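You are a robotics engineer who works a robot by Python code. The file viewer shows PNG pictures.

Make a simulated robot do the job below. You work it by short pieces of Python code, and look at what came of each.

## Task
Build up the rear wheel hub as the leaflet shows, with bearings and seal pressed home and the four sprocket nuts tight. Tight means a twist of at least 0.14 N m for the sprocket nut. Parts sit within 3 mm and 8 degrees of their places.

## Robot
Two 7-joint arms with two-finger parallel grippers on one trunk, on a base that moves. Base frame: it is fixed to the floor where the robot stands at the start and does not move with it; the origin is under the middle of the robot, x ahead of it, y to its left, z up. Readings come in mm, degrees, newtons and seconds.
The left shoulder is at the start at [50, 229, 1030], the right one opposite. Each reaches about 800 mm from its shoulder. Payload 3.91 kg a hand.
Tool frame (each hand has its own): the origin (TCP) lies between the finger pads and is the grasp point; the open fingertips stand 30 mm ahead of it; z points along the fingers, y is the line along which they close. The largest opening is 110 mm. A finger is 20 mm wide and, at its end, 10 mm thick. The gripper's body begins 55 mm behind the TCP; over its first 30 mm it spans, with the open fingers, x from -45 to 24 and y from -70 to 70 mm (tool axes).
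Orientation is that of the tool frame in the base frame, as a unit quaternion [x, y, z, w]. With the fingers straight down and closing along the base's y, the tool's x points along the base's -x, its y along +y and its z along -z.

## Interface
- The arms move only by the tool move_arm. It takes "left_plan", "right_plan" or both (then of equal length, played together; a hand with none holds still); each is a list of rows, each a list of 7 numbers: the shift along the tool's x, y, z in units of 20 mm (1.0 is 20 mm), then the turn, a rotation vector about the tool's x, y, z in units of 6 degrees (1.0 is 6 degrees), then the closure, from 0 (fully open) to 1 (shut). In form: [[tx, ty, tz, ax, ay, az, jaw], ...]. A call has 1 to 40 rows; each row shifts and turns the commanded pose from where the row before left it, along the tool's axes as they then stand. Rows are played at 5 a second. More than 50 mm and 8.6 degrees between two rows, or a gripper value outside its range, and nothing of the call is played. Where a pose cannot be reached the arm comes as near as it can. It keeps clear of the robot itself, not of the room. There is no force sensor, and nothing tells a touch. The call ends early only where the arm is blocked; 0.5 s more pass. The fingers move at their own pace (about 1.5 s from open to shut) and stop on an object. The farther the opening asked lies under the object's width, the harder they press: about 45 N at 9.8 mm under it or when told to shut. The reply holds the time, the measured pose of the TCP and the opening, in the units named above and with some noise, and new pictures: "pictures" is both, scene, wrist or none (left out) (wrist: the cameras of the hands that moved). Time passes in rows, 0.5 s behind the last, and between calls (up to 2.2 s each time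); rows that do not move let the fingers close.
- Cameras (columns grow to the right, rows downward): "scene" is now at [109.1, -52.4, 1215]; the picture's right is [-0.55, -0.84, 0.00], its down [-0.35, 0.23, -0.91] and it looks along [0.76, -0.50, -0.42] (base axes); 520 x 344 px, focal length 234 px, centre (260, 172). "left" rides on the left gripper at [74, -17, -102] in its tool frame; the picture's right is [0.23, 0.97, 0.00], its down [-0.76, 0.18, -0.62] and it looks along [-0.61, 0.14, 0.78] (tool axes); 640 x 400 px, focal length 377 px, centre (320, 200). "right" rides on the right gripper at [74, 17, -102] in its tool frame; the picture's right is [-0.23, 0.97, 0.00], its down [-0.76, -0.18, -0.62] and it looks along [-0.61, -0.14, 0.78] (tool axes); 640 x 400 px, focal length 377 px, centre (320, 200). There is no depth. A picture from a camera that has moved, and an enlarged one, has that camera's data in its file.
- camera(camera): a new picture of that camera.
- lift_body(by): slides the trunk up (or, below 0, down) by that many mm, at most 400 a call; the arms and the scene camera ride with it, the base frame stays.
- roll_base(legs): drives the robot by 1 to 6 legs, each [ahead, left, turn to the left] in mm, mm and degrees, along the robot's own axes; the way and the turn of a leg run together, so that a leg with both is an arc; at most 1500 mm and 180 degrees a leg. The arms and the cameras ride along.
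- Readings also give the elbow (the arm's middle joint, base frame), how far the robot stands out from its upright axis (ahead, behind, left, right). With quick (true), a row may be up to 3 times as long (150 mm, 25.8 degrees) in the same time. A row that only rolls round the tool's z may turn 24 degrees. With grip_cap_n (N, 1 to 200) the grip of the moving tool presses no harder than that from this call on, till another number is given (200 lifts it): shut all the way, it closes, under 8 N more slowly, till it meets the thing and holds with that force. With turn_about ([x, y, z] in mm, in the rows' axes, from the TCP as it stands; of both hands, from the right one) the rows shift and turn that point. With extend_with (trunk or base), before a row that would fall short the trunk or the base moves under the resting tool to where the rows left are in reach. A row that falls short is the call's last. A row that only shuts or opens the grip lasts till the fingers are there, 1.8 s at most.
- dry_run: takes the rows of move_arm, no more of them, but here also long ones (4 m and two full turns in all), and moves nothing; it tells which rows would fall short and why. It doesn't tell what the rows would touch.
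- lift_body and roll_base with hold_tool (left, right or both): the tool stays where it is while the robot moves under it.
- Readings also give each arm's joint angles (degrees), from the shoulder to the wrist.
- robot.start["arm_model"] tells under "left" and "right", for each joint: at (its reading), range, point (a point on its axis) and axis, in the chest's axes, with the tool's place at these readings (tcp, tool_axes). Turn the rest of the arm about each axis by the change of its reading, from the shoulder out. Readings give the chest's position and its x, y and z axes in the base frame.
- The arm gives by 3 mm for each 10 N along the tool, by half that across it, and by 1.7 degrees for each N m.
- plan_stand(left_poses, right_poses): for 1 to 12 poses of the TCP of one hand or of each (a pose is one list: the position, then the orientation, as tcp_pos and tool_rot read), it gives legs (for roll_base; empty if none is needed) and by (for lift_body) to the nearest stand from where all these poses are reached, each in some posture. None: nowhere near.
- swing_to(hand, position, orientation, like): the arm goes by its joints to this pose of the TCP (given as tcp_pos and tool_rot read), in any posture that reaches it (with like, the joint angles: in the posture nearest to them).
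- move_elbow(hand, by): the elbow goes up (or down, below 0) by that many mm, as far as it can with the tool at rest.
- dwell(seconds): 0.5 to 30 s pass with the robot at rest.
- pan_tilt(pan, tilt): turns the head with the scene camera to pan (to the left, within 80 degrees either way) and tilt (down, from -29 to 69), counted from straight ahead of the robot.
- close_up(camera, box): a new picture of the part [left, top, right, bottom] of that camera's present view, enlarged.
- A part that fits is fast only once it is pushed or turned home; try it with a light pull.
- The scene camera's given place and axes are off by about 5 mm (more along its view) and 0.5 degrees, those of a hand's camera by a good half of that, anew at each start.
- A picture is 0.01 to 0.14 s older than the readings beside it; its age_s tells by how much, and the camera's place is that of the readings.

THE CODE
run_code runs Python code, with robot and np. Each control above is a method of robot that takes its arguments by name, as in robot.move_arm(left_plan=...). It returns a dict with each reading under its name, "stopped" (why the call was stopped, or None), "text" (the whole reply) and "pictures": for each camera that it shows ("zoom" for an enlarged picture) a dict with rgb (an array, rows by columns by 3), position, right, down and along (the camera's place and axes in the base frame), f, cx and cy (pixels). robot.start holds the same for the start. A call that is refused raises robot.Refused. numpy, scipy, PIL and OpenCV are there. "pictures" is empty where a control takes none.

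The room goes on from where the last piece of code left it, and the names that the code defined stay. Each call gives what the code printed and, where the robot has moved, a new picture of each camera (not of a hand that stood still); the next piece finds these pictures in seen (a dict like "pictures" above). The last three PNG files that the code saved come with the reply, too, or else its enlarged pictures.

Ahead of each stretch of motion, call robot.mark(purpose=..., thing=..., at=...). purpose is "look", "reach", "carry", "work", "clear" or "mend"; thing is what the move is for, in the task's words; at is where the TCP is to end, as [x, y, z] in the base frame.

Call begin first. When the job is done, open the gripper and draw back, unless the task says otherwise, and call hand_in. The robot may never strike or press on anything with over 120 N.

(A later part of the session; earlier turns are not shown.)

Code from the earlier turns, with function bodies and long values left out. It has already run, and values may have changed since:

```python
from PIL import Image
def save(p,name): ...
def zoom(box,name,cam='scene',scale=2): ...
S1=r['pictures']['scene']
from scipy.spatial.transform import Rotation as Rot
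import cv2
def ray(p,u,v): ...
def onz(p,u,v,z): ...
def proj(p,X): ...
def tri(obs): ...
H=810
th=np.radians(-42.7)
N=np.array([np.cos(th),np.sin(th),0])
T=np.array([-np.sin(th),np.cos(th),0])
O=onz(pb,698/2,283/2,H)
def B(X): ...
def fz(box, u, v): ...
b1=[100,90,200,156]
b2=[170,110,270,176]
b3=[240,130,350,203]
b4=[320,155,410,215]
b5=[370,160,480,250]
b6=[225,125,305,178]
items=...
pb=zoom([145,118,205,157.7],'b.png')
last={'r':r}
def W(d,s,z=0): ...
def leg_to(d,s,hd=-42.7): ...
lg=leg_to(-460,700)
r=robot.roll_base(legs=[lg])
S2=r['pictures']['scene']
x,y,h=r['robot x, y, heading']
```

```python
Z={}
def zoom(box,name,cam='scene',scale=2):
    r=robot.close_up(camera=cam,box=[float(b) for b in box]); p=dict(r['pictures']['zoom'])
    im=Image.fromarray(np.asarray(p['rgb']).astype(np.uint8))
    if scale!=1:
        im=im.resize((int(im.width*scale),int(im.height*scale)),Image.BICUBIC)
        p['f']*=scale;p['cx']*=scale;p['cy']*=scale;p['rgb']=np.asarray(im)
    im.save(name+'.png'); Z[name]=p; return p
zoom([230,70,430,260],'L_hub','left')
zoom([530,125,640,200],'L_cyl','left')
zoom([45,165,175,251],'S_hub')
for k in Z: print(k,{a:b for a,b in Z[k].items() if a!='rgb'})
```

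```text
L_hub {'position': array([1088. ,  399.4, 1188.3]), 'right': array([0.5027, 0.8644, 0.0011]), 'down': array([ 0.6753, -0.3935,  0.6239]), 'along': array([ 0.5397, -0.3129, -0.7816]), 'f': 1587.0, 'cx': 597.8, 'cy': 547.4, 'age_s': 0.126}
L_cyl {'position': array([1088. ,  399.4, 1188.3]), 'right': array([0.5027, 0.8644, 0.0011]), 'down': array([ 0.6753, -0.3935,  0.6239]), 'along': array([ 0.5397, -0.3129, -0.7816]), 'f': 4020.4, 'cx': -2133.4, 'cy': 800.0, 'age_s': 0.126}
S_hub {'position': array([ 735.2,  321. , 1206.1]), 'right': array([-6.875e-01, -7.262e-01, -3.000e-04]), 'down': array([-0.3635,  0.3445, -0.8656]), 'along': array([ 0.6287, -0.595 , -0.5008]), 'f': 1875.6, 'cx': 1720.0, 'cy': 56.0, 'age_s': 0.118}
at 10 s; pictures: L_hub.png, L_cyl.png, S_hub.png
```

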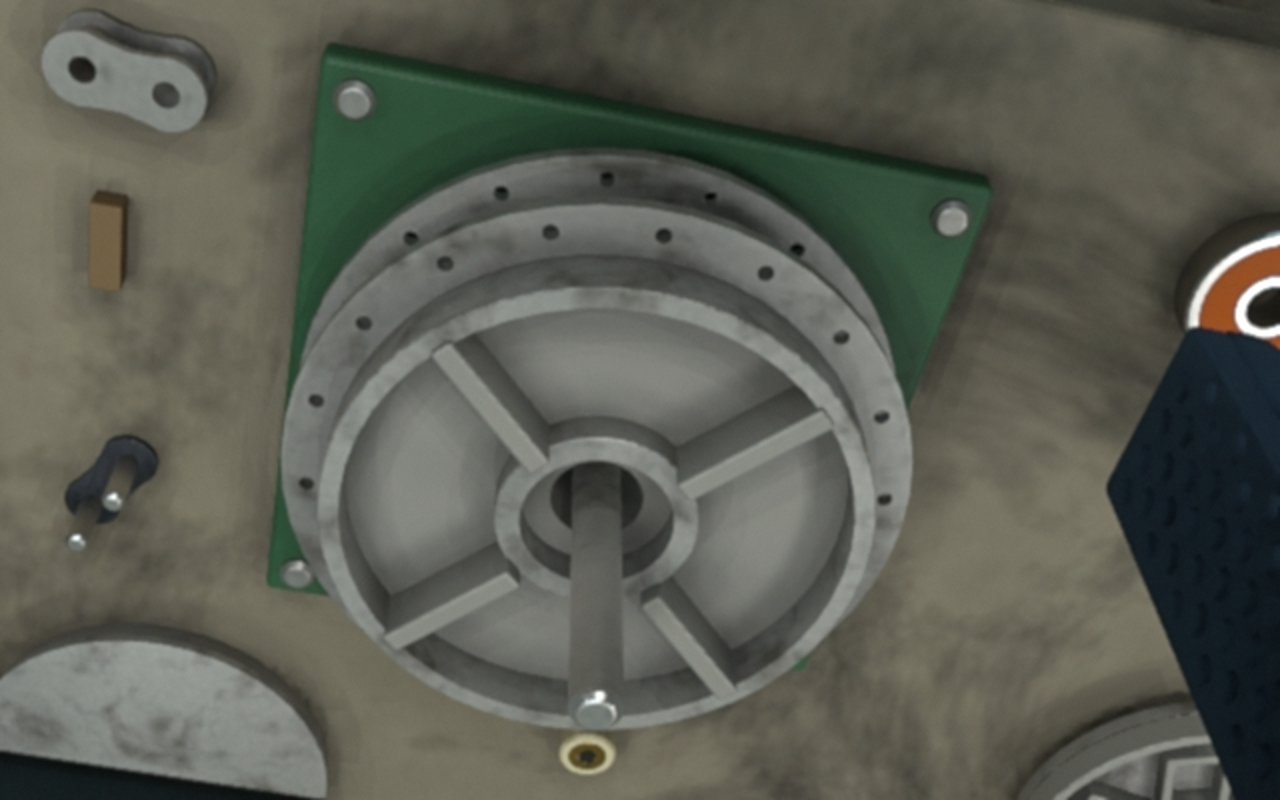

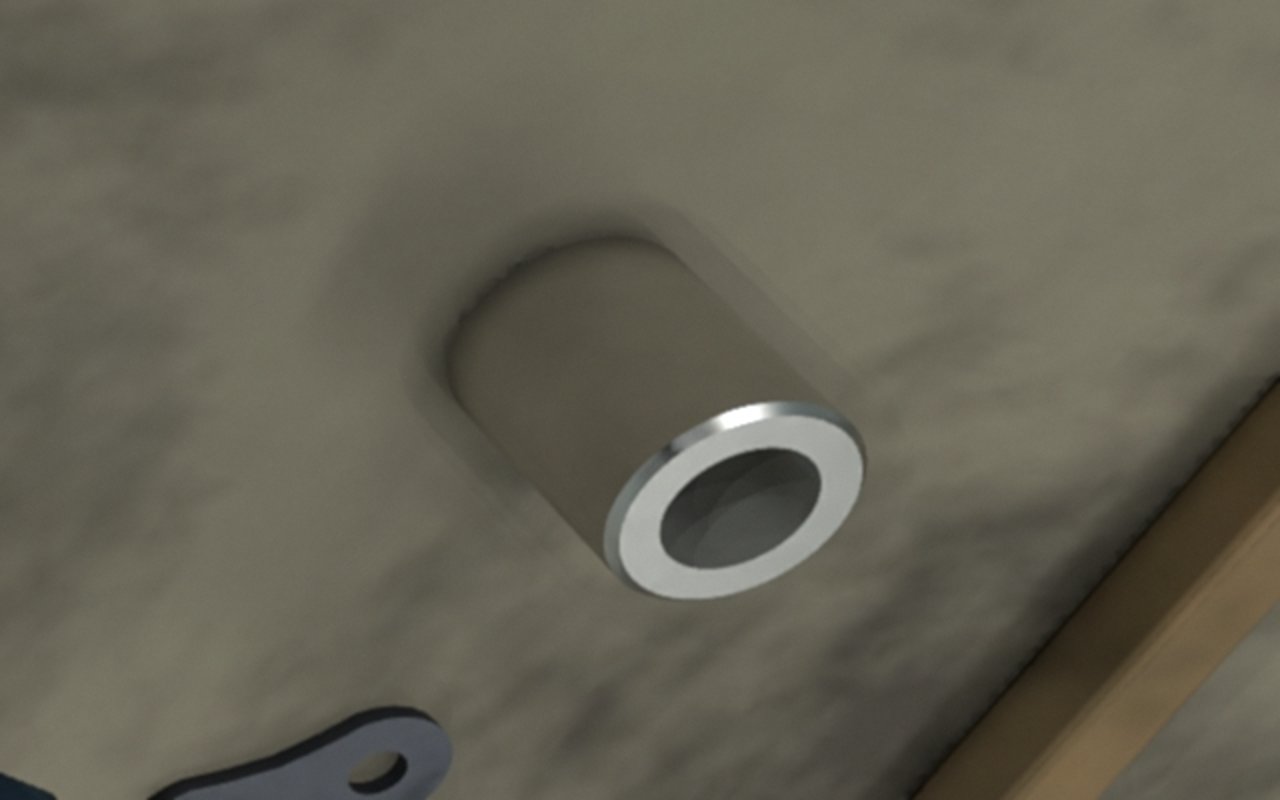

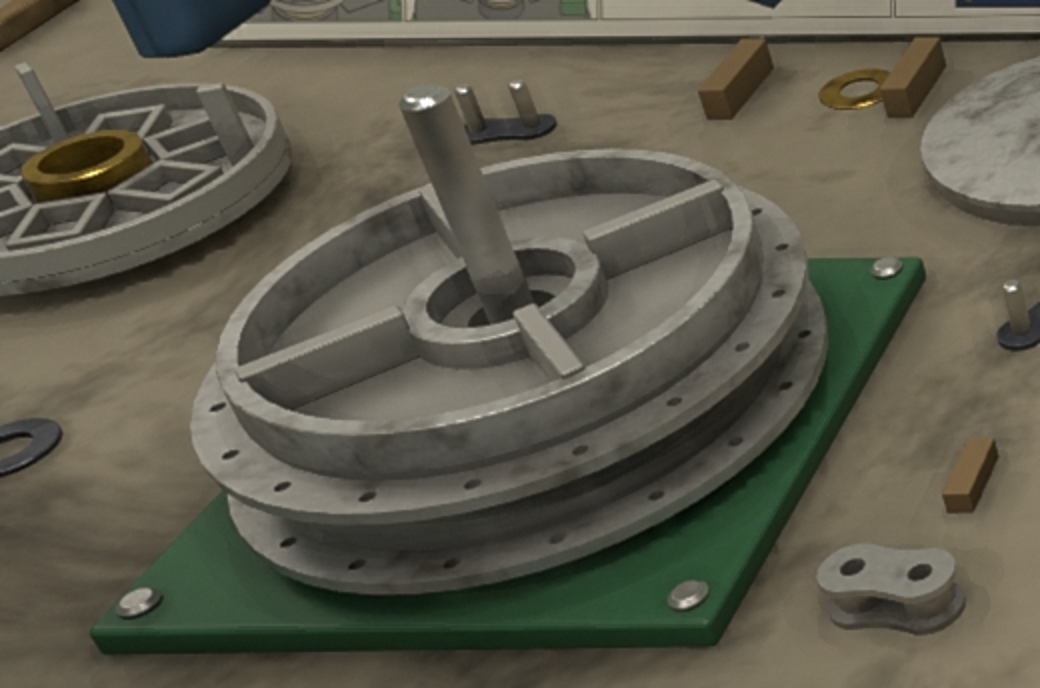

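```python
def B3(X): return np.array([(X-O)@N,(X-O)@T,X[2]])
np.set_printoptions(precision=1,suppress=True,linewidth=150)
a,b=Z['L_hub'],Z['S_hub']
for n,(u,v),(u2,v2) in [('FR',(354,100),(688,592)),('FL',(952,218),(138,599)),('BR',(296,574),(886,266)),('axle',(596,712),(425,98)),('ribFRo',(442,351),(571,372)),('ribFRi',(540,465),(525,310)),('ribFLo',(826,417),(243,375)),('ribBRo',(391,642),(717,186)),('link',(82,69),(919,572))]:
    X,e=tri([(a,u,v),(b,u2,v2)]);print(n,B3(X),e)
zoom([350,160,470,240],'S_r1')
zoom([420,150,520,240],'S_r2')
zoom([195,135,345,260],'S_m')
```

```text
FR [ 35.6 983.9 828.6] [array([-2.2,  2.5]), array([-2.3,  2.5])]
FL [  35.9 1133.   826.5] [array([-6.6,  5.5]), array([-8.2,  5.6])]
BR [184.2 985.5 827.8] [array([-0.1,  0. ]), array([-0. ,  0.1])]
axle [ 113.8 1060.7  938.3] [array([ 1.4, -2.1]), array([ 1.4, -1.7])]
ribFRo [  66.4 1014.4  880.2] [array([ 0.6, -0.8]), array([ 0.6, -0.7])]
ribFRi [  93.8 1042.   879.5] [array([-1.1,  1.2]), array([-1. ,  1.2])]
ribFLo [  67.6 1104.8  877.8] [array([-3.5,  3.4]), array([-3.9,  3.2])]
ribBRo [ 156.3 1015.5  880.1] [array([ 1.2, -1.9]), array([ 1.1, -1.6])]
link [ 39.5 922.1 832.1] [array([-0.1,  0.1]), array([-0.1,  0.2])]
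at 10 s; pictures: S_r1.png, S_r2.png, S_m.png
```

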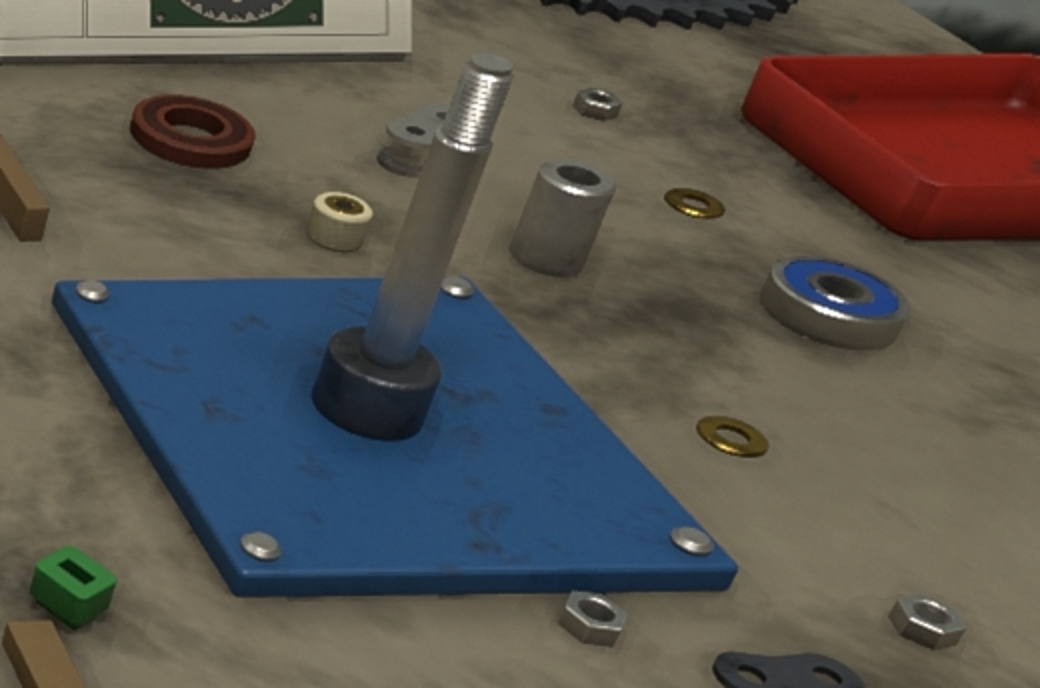

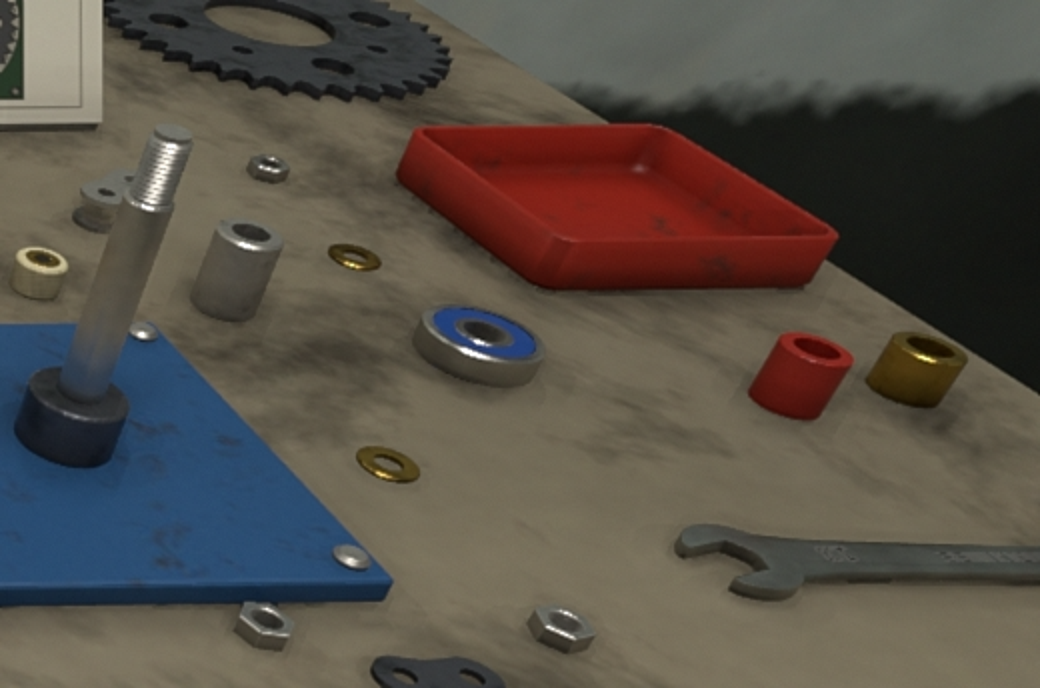

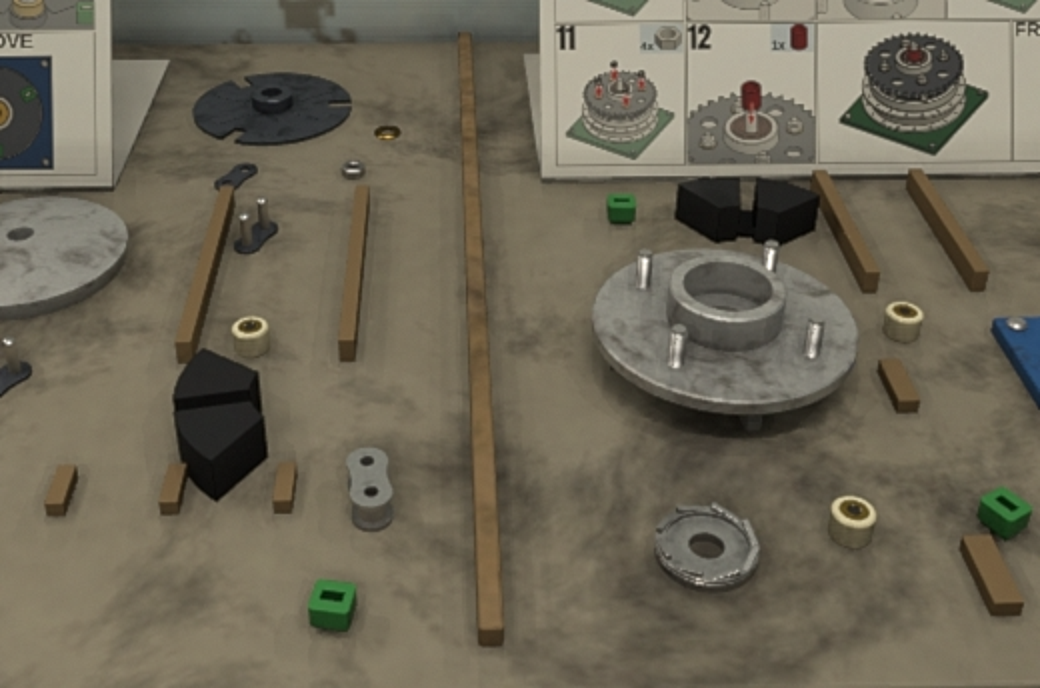

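```python
for n,(bx,u,v),(k,u2,v2) in [('w1',(b4,479,491),('S_r1',733,436)),('w2',(b4,880,409),('S_r1',695,202)),('w3',(b6,847,237),('S_m',387,132)),('cylRtop',(b4,613,274),('S_r1',578,178)),('bluetop',(b4,824,465),('S_r1',840,288)),('brasstop',(b5,667,412),('S_r2',932,346)),('redtop',(b5,513,358),('S_r2',818,348))]:
    X,e=tri([(S1,*fz(bx,u,v)),(Z[k],u2,v2)]);print(n,B3(X),e)
zoom([0,140,110,225],'S_l')
zoom([120,135,260,228],'S_m2')
zoom([400,200,640,350],'L_far','left')
```

```text
w1 [131.6 258.4 821.4] [array([-0.1,  0.2]), array([ 0.3, -2.8])]
w2 [256.8 189.1 822.2] [array([-0.1,  0.1]), array([ 0.2, -1.6])]
w3 [426.  751.9 823.9] [array([-0.1,  0.2]), array([ 0.3, -2.1])]
cylRtop [224.2 260.5 853.9] [array([-0.2,  0.3]), array([ 0.5, -3.3])]
bluetop [191.3 188.3 832. ] [array([-0.1,  0.2]), array([ 0.3, -2.3])]
brasstop [168.7  50.3 840.2] [array([-0.,  0.]), array([-0.1, -0.3])]
redtop [162.8  97.6 844.4] [array([-0.1,  0.1]), array([ 0.1, -1.2])]
at 10 s; pictures: S_l.png, S_m2.png, L_far.png
```

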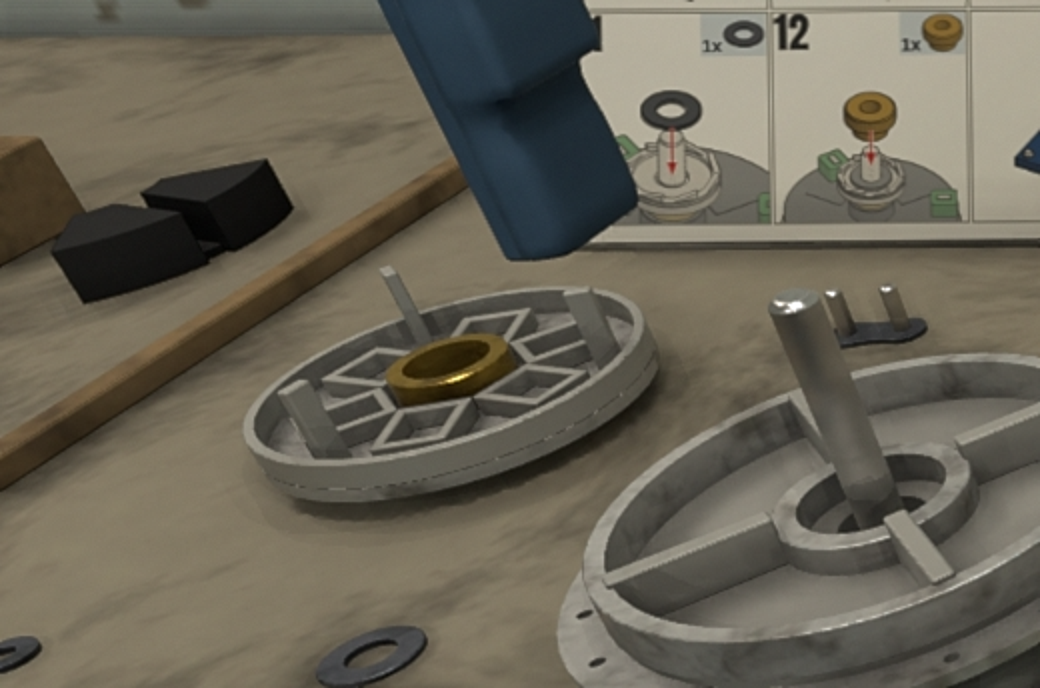

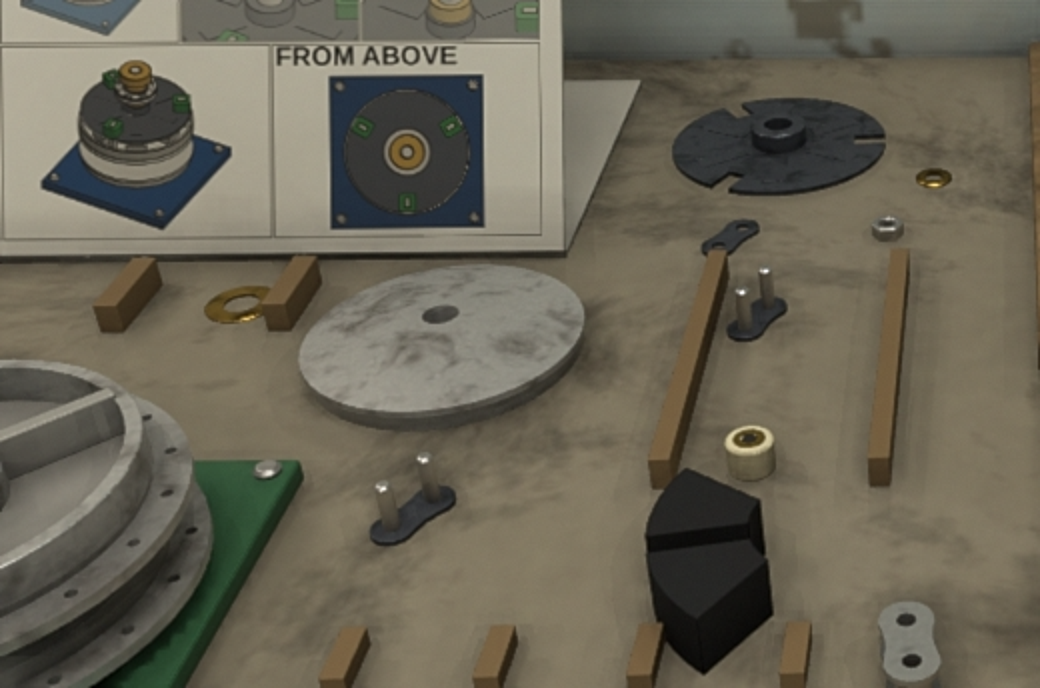

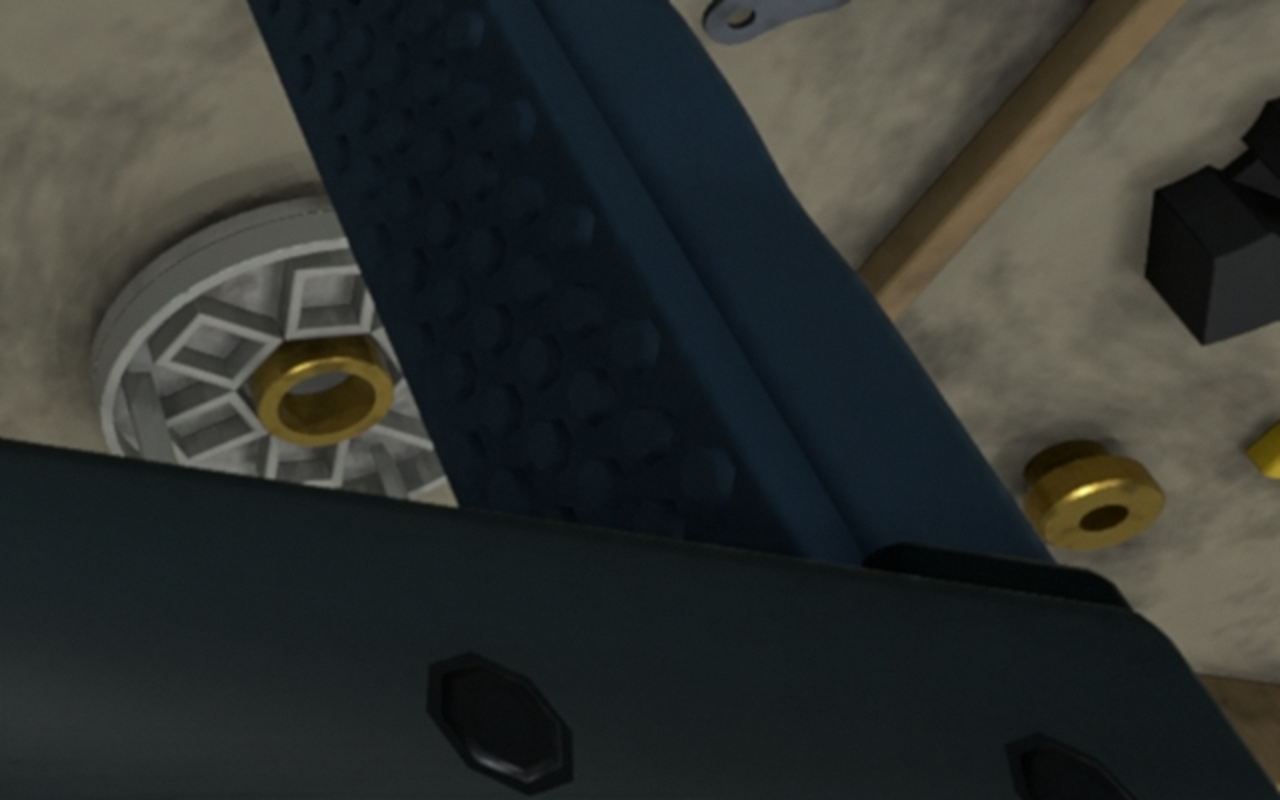

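```python
H=820
zoom([296,86,374,137],'leafA')
zoom([325,86,403,137],'leafB')
zoom([120,86,198,137],'leafV')
```

```text
at 10 s; pictures: leafA.png, leafB.png, leafV.png
```

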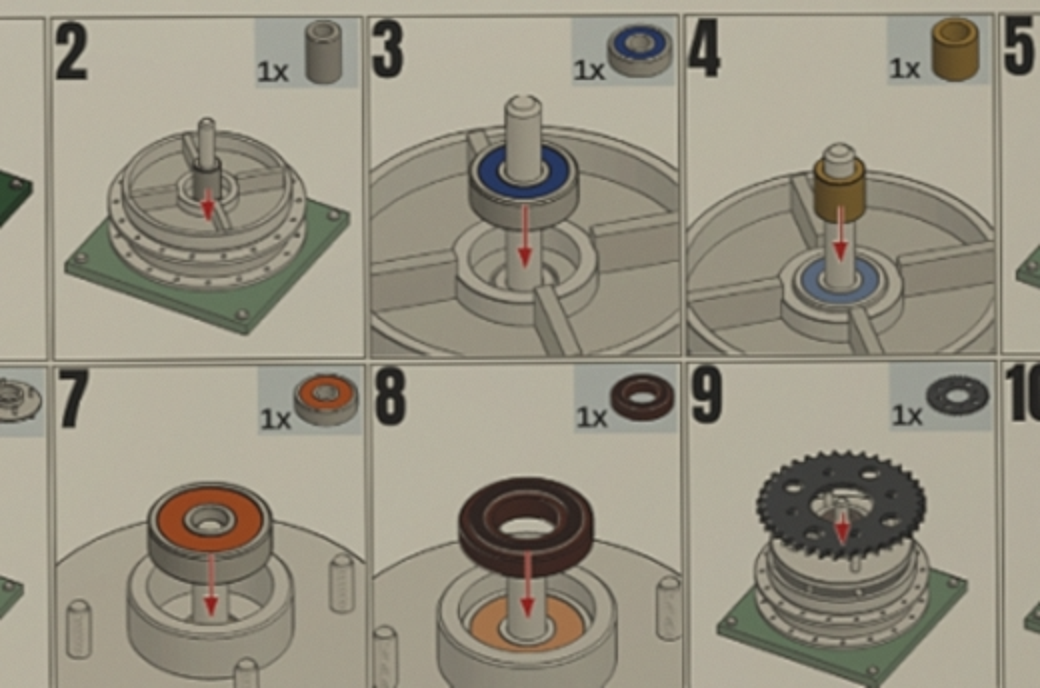

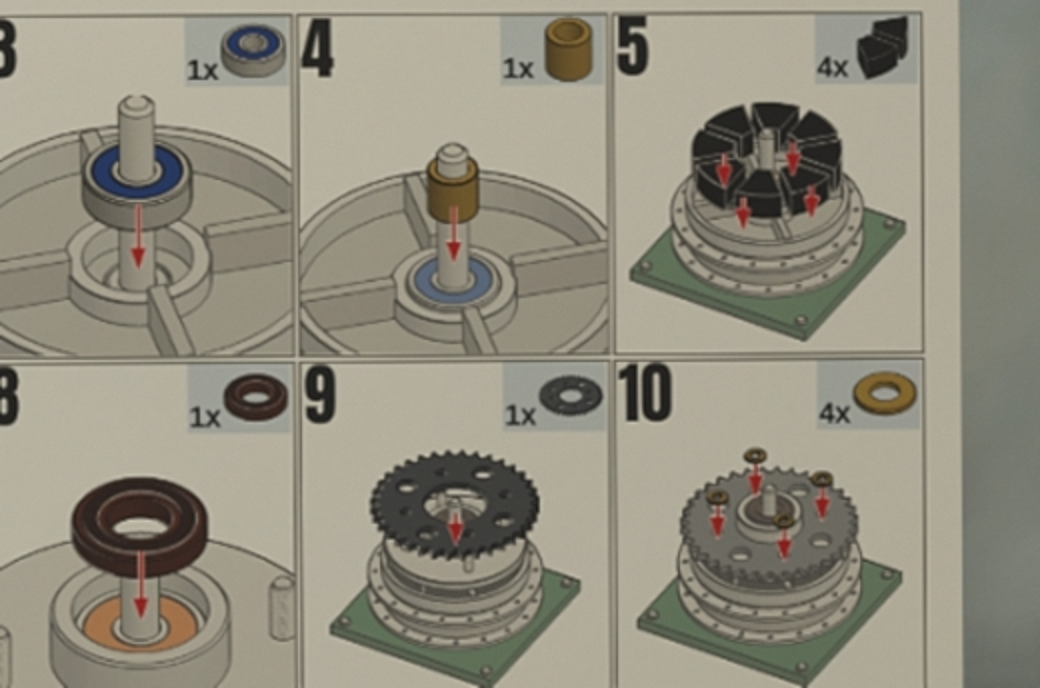

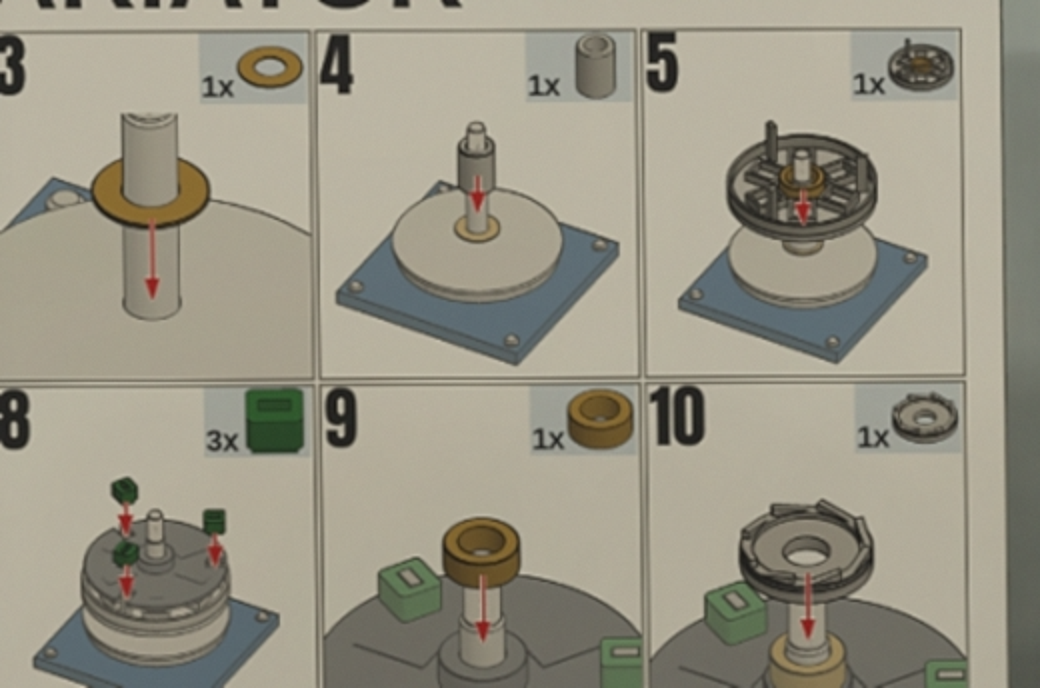

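```python
from scipy.optimize import least_squares
from scipy.ndimage import map_coordinates, gaussian_filter
O=np.array([O[0],O[1],0.]); Rb=np.stack([N,T,[0,0,1]],1)
def toW(b): return np.asarray(b,float)@Rb.T+O
def toB(X): return (np.asarray(X,float)-O)@Rb
def pB(p,b): return proj(p,toW(b))
def onB(p,u,v,z): return toB(onz(p,u,v,z))
def circ(c,r,a,nrm=None):
    a=np.asarray(a); P=np.stack([r*np.cos(a),r*np.sin(a),0*a],-1)
    if nrm is not None: P=P@nrm.T
    return P+np.asarray(c,float)
def top(p,c,z,half,name=None,px=800,grid=None,marks=()):
    k=2*half/px; j=(np.arange(px)+.5)*k-half
    D,S=np.meshgrid(c[0]-j,c[1]-j,indexing='ij')
    uv=pB(p,np.stack([D,S,np.full_like(D,z)],-1)).astype(np.float32)-.5
    im=cv2.remap(np.ascontiguousarray(p['rgb']).astype(np.uint8),uv[...,0],uv[...,1],cv2.INTER_CUBIC)
    g=grid or (5 if half<=30 else 10 if half<=70 else 20)
    for d in np.arange(np.ceil((c[0]-half)/g)*g,c[0]+half,g):
        y=int((c[0]+half-d)/k); cv2.line(im,(0,y),(12,y),(255,255,0),1); cv2.putText(im,'%d'%d,(14,y+4),0,.4,(255,255,0),1)
        for s in np.arange(np.ceil((c[1]-half)/g)*g,c[1]+half,g):
            cv2.circle(im,(int((c[1]+half-s)/k),y),1,(255,255,0),-1)
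    for s in np.arange(np.ceil((c[1]-half)/g)*g,c[1]+half,g):
        x=int((c[1]+half-s)/k); cv2.line(im,(x,0),(x,12),(255,255,0),1); cv2.putText(im,'%d'%s,(x-14,24),0,.4,(255,255,0),1)
    for (d,s,rr) in marks:
        cv2.circle(im,(int((c[1]+half-s)/k*16),int((c[0]+half-d)/k*16)),int(rr/k*16),(0,255,0),1,cv2.LINE_AA,4)
    if name: Image.fromarray(im).save(name+'.png')
    return im
def over(p,curves,name=None,col=(0,255,0),im=None,crop=None,mag=1):
    im=np.ascontiguousarray(p['rgb']).astype(np.uint8).copy() if im is None else im
    x0=y0=0
    if crop is not None:
        x0,y0,x1,y1=[int(q) for q in crop]; im=im[max(y0,0):y1,max(x0,0):x1]; x0=max(x0,0);y0=max(y0,0)
    if mag!=1: im=cv2.resize(im,None,fx=mag,fy=mag,interpolation=cv2.INTER_CUBIC)
    im=np.ascontiguousarray(im)
    for C in curves:
        uv=(pB(p,C)-[x0,y0])*mag-.5
        for q in uv: cv2.circle(im,(int(q[0]*16),int(q[1]*16)),16,col,-1,cv2.LINE_AA,4)
    if name: Image.fromarray(im).save(name+'.png')
    return im
AA=np.radians(np.arange(0,360,6))
def edges(p,c,r,a,w,sig=1.2,pol=0,nrm=None,chan=None):
    # image edge points near a model circle, searched radially within +-w mm
    img=np.asarray(p['rgb']).astype(float)
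    chs=[img@np.array(chan)] if chan is not None else [img[...,i] for i in range(3)]
    chs=[gaussian_filter(x,sig) for x in chs]
    t=np.linspace(-w,w,61); out=[];st=[]
    for ang in a:
        P=np.array([circ(c,r+q,ang,nrm) for q in t]); uv=pB(p,P)
        if uv.min()<1 or uv[:,0].max()>img.shape[1]-1 or uv[:,1].max()>img.shape[0]-1: continue
        pr=np.array([map_coordinates(x,[uv[:,1]-.5,uv[:,0]-.5],order=1) for x in chs])
        g=np.gradient(pr,axis=1); m=np.sqrt((g**2).sum(0)) if pol==0 else pol*g.sum(0)
        m=gaussian_filter(m,1.0); i=int(np.argmax(m))
        if 1<i<59: out.append(uv[i]);st.append(m[i])
    return np.array(out),np.array(st)
def fitc(p,c,r,a=AA,w=1.5,free='xyr',it=3,quiet=False,**kw):
    c=np.array(c,float)
    for k in range(it):
        uv,st=edges(p,c,r,a,w*(1 if k==0 else .6),**kw)
        ok=st>.25*np.median(st); uv=uv[ok]
        oo=toB(p['position']); dd=np.array([ray(p,*q)[1] for q in uv])@Rb
        def un(x):
            q=dict(x=c[0],y=c[1],z=c[2],r=r); q.update(zip(free,x)); return np.array([q['x'],q['y'],q['z']]),q['r']
        def res(x):
            cc,rr=un(x); P=oo+dd*((cc[2]-oo[2])/dd[:,2])[:,None]
            return np.linalg.norm(P[:,:2]-cc[:2],axis=1)-rr
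        s=least_squares(res,[dict(x=c[0],y=c[1],z=c[2],r=r)[q] for q in free],loss='cauchy',f_scale=max(.05,w/12))
        c,r=un(s.x)
    if not quiet: print('circle',np.array2string(c,precision=2),'dia %.2f'%(2*r),'n',len(uv),'mad %.2f'%np.median(abs(s.fun)))
    return c,r
p=Z['L_cyl']
for z in (850,852,854): print(z,onB(p,741,508,z))
print('bottom',onB(p,575,333,820))
c0=onB(p,741,508,853)
ci,ri=fitc(p,c0,6.7); co,ro=fitc(p,c0,10.2,w=.8)
over(p,[circ(ci,ri,AA),circ(co,ro,AA),circ([ci[0],ci[1],820],11,AA),circ([ci[0],ci[1],852],11,AA)],'a')
p=zoom([395,165,445,198],'S_cylR')
c0=onB(p,*pB(p,onB(Z['S_r1'],578,178,853)),853); print(c0)
ci2,ri2=fitc(p,c0,6.7,w=2);
over(p,[circ(ci2,ri2,AA),circ([ci2[0],ci2[1],820],11,AA),circ([ci2[0],ci2[1],852],11,AA)],'b')
top(Z['L_hub'],[112,1060],879.5,75,'c')
```

```text
850 [  37.6 1343.9  850. ]
852 [  36.6 1341.9  852. ]
854 [  35.7 1339.9  854. ]
bottom [  35.9 1341.5  820. ]
circle [  36.29 1340.92  853.  ] dia 14.81 n 60 mad 0.02
circle [  43.62 1345.44  853.  ] dia 39.04 n 48 mad 0.19
[223.7 260.7 853. ]
circle [224.96 259.75 853.  ] dia 12.68 n 60 mad 0.06
at 10 s; pictures: S_cylR.png, b.png, c.png
```

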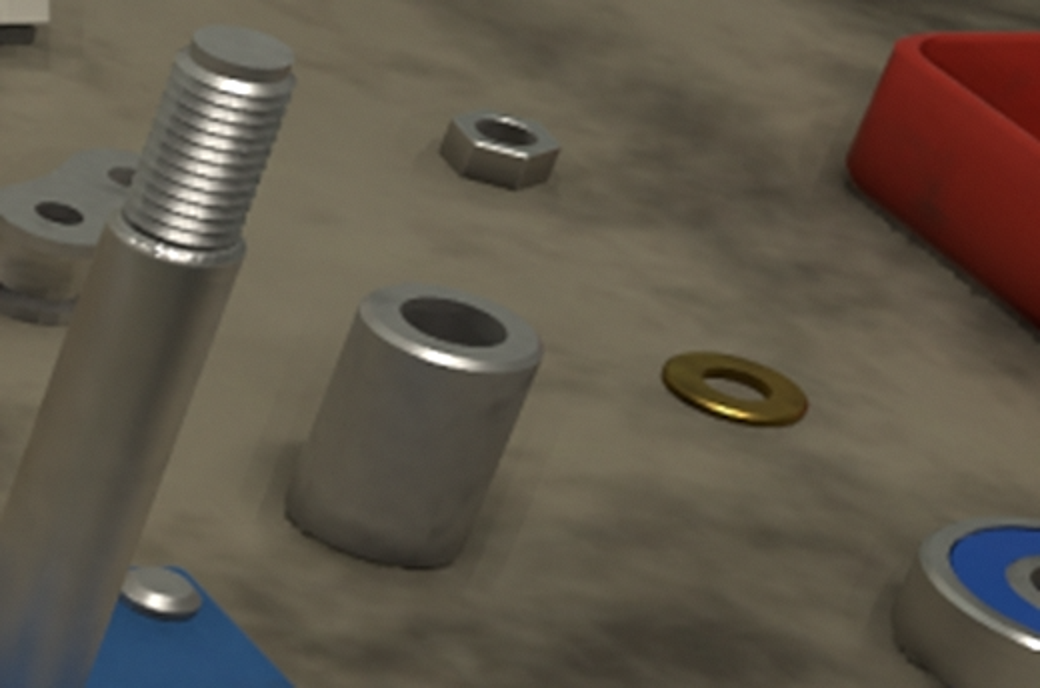

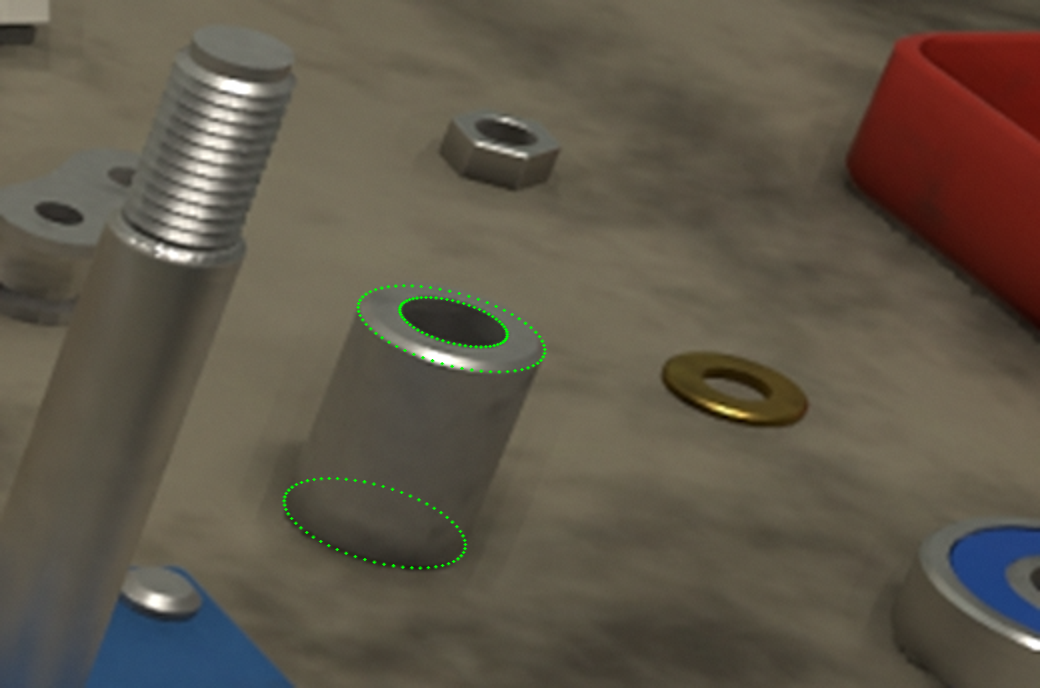

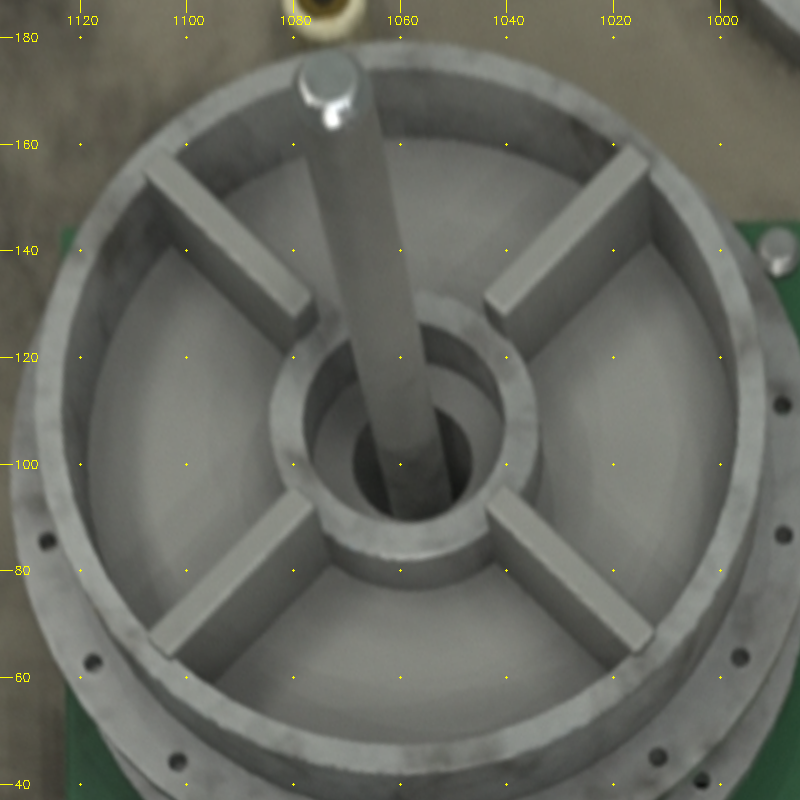

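```python
p=zoom([265,130,375,255],'L_hub2','left')
pp=zoom([245,100,405,260],'L_hub3','left')
R=np.radians
c,r1=fitc(pp,[110.5,1060,879.5],63,w=1.5)
cur=[circ(c,r1,AA)]
def fz_(p,c,z,r,a0=0,a1=360,w=1.2,**k):
    cc,rr=fitc(p,[c[0],c[1],z],r,R(np.arange(a0,a1,4)),w=w,free='zr',**k); cur.append(circ(cc,rr,AA)); return cc,rr
fz_(pp,c,879,68.3,60,300)
fz_(p,c,876,19)
fz_(p,c,876,25,140,220)
fz_(p,c,866,19,20,90); fz_(p,c,866,11.5,30,150)
fz_(pp,c,862,63,-35,35,w=2)
fz_(p,c,938,4.3,w=1)
over(p,cur,'a'); over(pp,cur,'b')
```

```text
circle [ 110.79 1059.91  879.5 ] dia 127.03 n 57 mad 0.06
circle [ 110.79 1059.91  879.16] dia 137.02 n 60 mad 0.12
circle [ 110.79 1059.91  875.38] dia 38.61 n 78 mad 0.04
circle [ 110.79 1059.91  863.62] dia 40.72 n 14 mad 0.28
circle [ 110.79 1059.91  864.99] dia 39.03 n 14 mad 0.02
circle [ 110.79 1059.91  865.17] dia 23.62 n 25 mad 0.04
circle [ 110.79 1059.91  874.66] dia 103.92 n 14 mad 0.40
circle [ 110.79 1059.91  938.52] dia 8.60 n 55 mad 0.28
at 10 s; pictures: L_hub3.png, a.png, b.png
```

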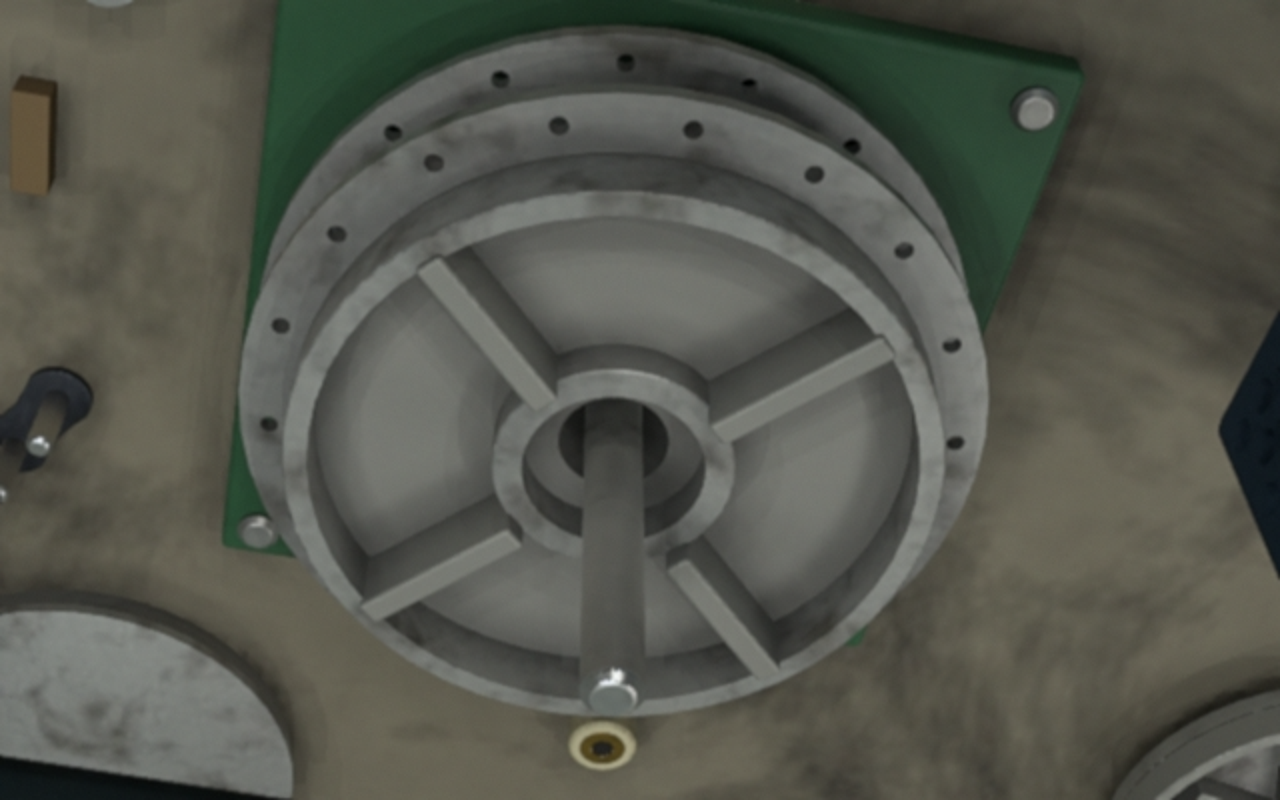

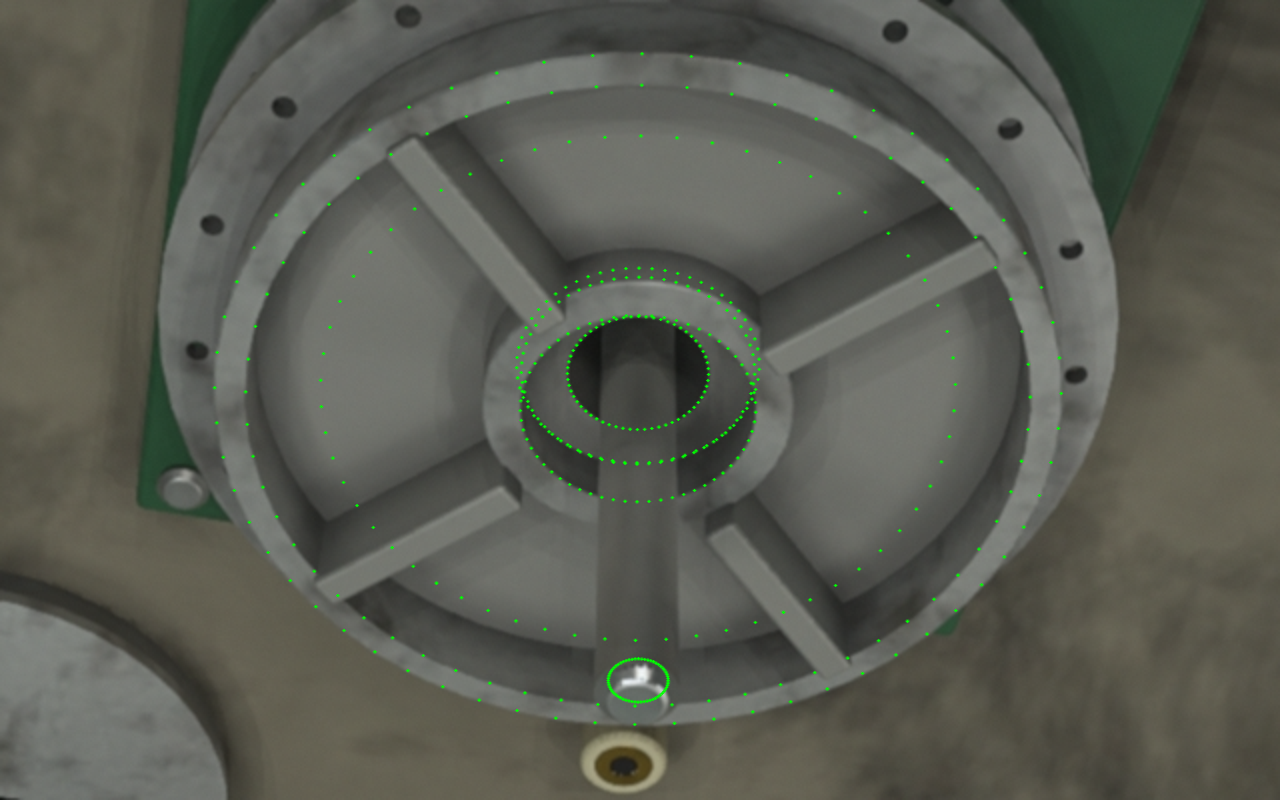

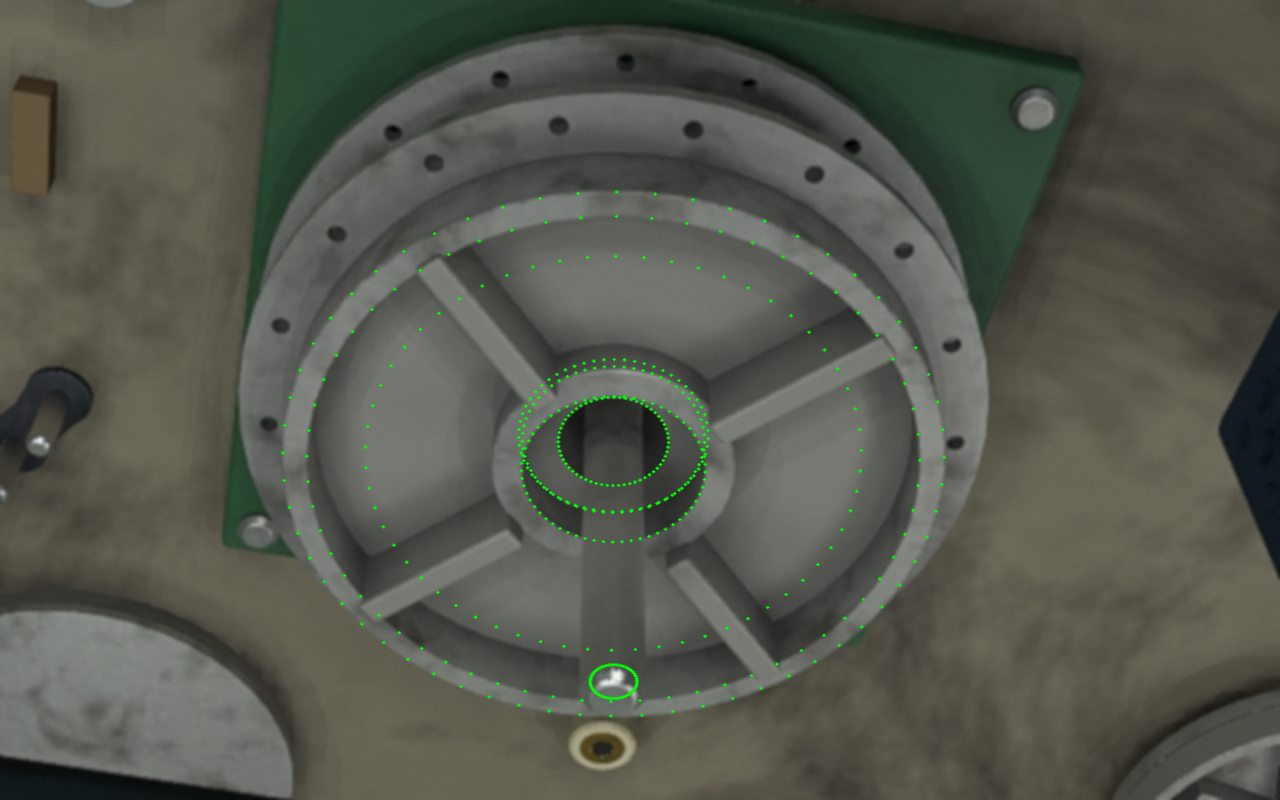

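```python
print('edge',onB(S2,260,265.5,820),onB(S2,30,266,820),onB(S2,490,259,820))
HUB=np.array([110.8,1059.9])
R0=np.diag([-1.,1,-1])
def ori(yaw=0,tilt=0,roll=0):
    return Rot.from_euler('z',yaw,degrees=True).as_matrix()@Rot.from_euler('y',-tilt,degrees=True).as_matrix()@Rot.from_euler('x',roll,degrees=True).as_matrix()@R0
def pose(h,r=None):
    r=r or last['r']; return toB(r[h+'_tcp_pos']),Rb.T@Rot.from_quat(r[h+'_tool_rot']).as_matrix()
def ypr(Rm):
    e=Rot.from_matrix(Rm@R0).as_euler('ZYX',degrees=True); return np.array([e[0],-e[1],e[2]])
def stat(hs=('left','right')):
    r=last['r']; x,y,hd=r['robot x, y, heading']
    print('t',r['t'],'base',toB([x,y,0])[:2],round(hd+42.7,1),'stopped',r['stopped'],'out',r['stands out'],'chest z',r['chest position'][2])
    for h in hs:
        p,Rm=pose(h); print(' ',h,p,'ypr',ypr(Rm),'open',r[h+'_opening'],'q',r[h+'_joint angles'],'elb',toB(r[h+'_elbow']))
def mark(purpose,thing,at): robot.mark(purpose=purpose,thing=thing,at=[float(round(x,1)) for x in toW(at)])
def drive(d,s,hd=0,purpose=None,thing=None,hand='left',via=()):
    x,y,h=last['r']['robot x, y, heading']; legs=[]; b0=toB([x,y,0]); h0=h
    for (d_,s_,hd_) in list(via)+[(d,s,hd)]:
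        G=W(d_,s_); dx=np.array([G[0]-x,G[1]-y]); dth=np.radians(hd_-42.7-h); a=np.radians(h)+dth/2
        v=np.array([[np.cos(a),np.sin(a)],[-np.sin(a),np.cos(a)]])@dx/np.sinc(dth/2/np.pi)
        legs.append([float(v[0]),float(v[1]),float(np.degrees(dth))]); x,y,h=G[0],G[1],hd_-42.7
    if purpose:
        p=pose(hand)[0]; q=Rot.from_euler('z',h-h0,degrees=True).apply(p-b0)+[d,s,0]; mark(purpose,thing,q)
    r=robot.roll_base(legs=legs); last['r']=r; CMD.clear(); stat(); return r
CMD={}; JAW={'left':0.,'right':0.}
def jw(o): return float(np.clip(1-o/110,0,1))
def rows_for(h,wps,start=None):
    # wps: list of dict(p,R,o,v,n,w); returns rows and the last pose
    p,Rm=start or CMD.get(h) or pose(h); j=JAW[h]; rows=[]
    for w in wps:
        p1=np.array(w['p'],float) if 'p' in w else p+np.array(w.get('d',[0,0,0]),float)
        R1=w.get('R',Rm); j1=jw(w['o']) if 'o' in w else j
        rv=Rot.from_matrix(Rm.T@R1).as_rotvec()
        if 'spin' in w: rv=np.array([0,0,np.radians(w['spin'])]); R1=Rm@Rot.from_rotvec(rv).as_matrix()
        n=w.get('n') or int(max(1,np.ceil(np.linalg.norm(p1-p)/w.get('v',42)),np.ceil(np.degrees(np.linalg.norm(rv))/w.get('w',8.2))))
        for i in range(n):
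            Ri=Rm@Rot.from_rotvec(rv*i/n).as_matrix()
            jj=j1 if not w.get('ramp') else j+(j1-j)*(i+1)/n
            rows.append([float(x) for x in list(Ri.T@(p1-p)/n/20)+list(np.degrees(rv)/n/6)+[jj]])
        p,Rm,j=p1,R1,j1
    return rows,(p,Rm),j
def dry(**plans):
    kw={h+'_plan':rows_for(h,w)[0] for h,w in plans.items()}
    n=max(len(v) for v in kw.values())
    for k,v in kw.items(): v+= [[0.]*6+[v[-1][6]]]*(n-len(v))
    r=robot.dry_run(**kw); print(n,'rows:',r['text']); return r
LOG=[]
def go(left=None,right=None,cap=None,show=True,pics='none',**kw):
    plans={h:w for h,w in (('left',left),('right',right)) if w}
    out={h:rows_for(h,w) for h,w in plans.items()}
    n=max(len(v[0]) for v in out.values())
    rows={h:v[0]+[[0.]*6+[v[2]]]*(n-len(v[0])) for h,v in out.items()}
    if cap is not None: kw['grip_cap_n']=cap
    for i in range(0,n,40):
        r=robot.move_arm(pictures=pics,**{h+'_plan':v[i:i+40] for h,v in rows.items()},**kw); last['r']=r
        if r['stopped']: print('STOPPED',r['text']); break
    for h,v in out.items():
        JAW[h]=v[2]
        if r['stopped']: CMD.pop(h,None)
        else: CMD[h]=v[1]
        LOG.append((h,v[1],pose(h)))
    if show:
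        stat(tuple(plans))
        for h in plans: print('   reading - aim',pose(h)[0]-out[h][1][0])
    return r
drive(-365,262,0,'reach','spacer tube and blue bearing')
```

```text
edge [-27.8 706.8 820. ] [ -23.1 1153.6  820. ] [-18.4 246.  820. ]
t 14.7 base [-365.   277.6] 0.7 stopped None out [447.0, 295.0, 549.0, 598.0] chest z 1030.1
  left [  32.1  599.5 1085.1] ypr [ 0.5  0.  -0.1] open 110.1 q [129.0, 59.1, -95.3, 96.6, -65.5, 115.2, -137.8] elb [-182.4  762.9 1138.5]
  right [ -80.  -105.8 1038.5] ypr [ 0.4  0.  -0.1] open 109.9 q [16.9, 103.2, 16.7, 119.2, -60.5, 111.7, -145.1] elb [-314.6 -251.6 1110.4]
at 15 s; pictures: scene, right, left
```

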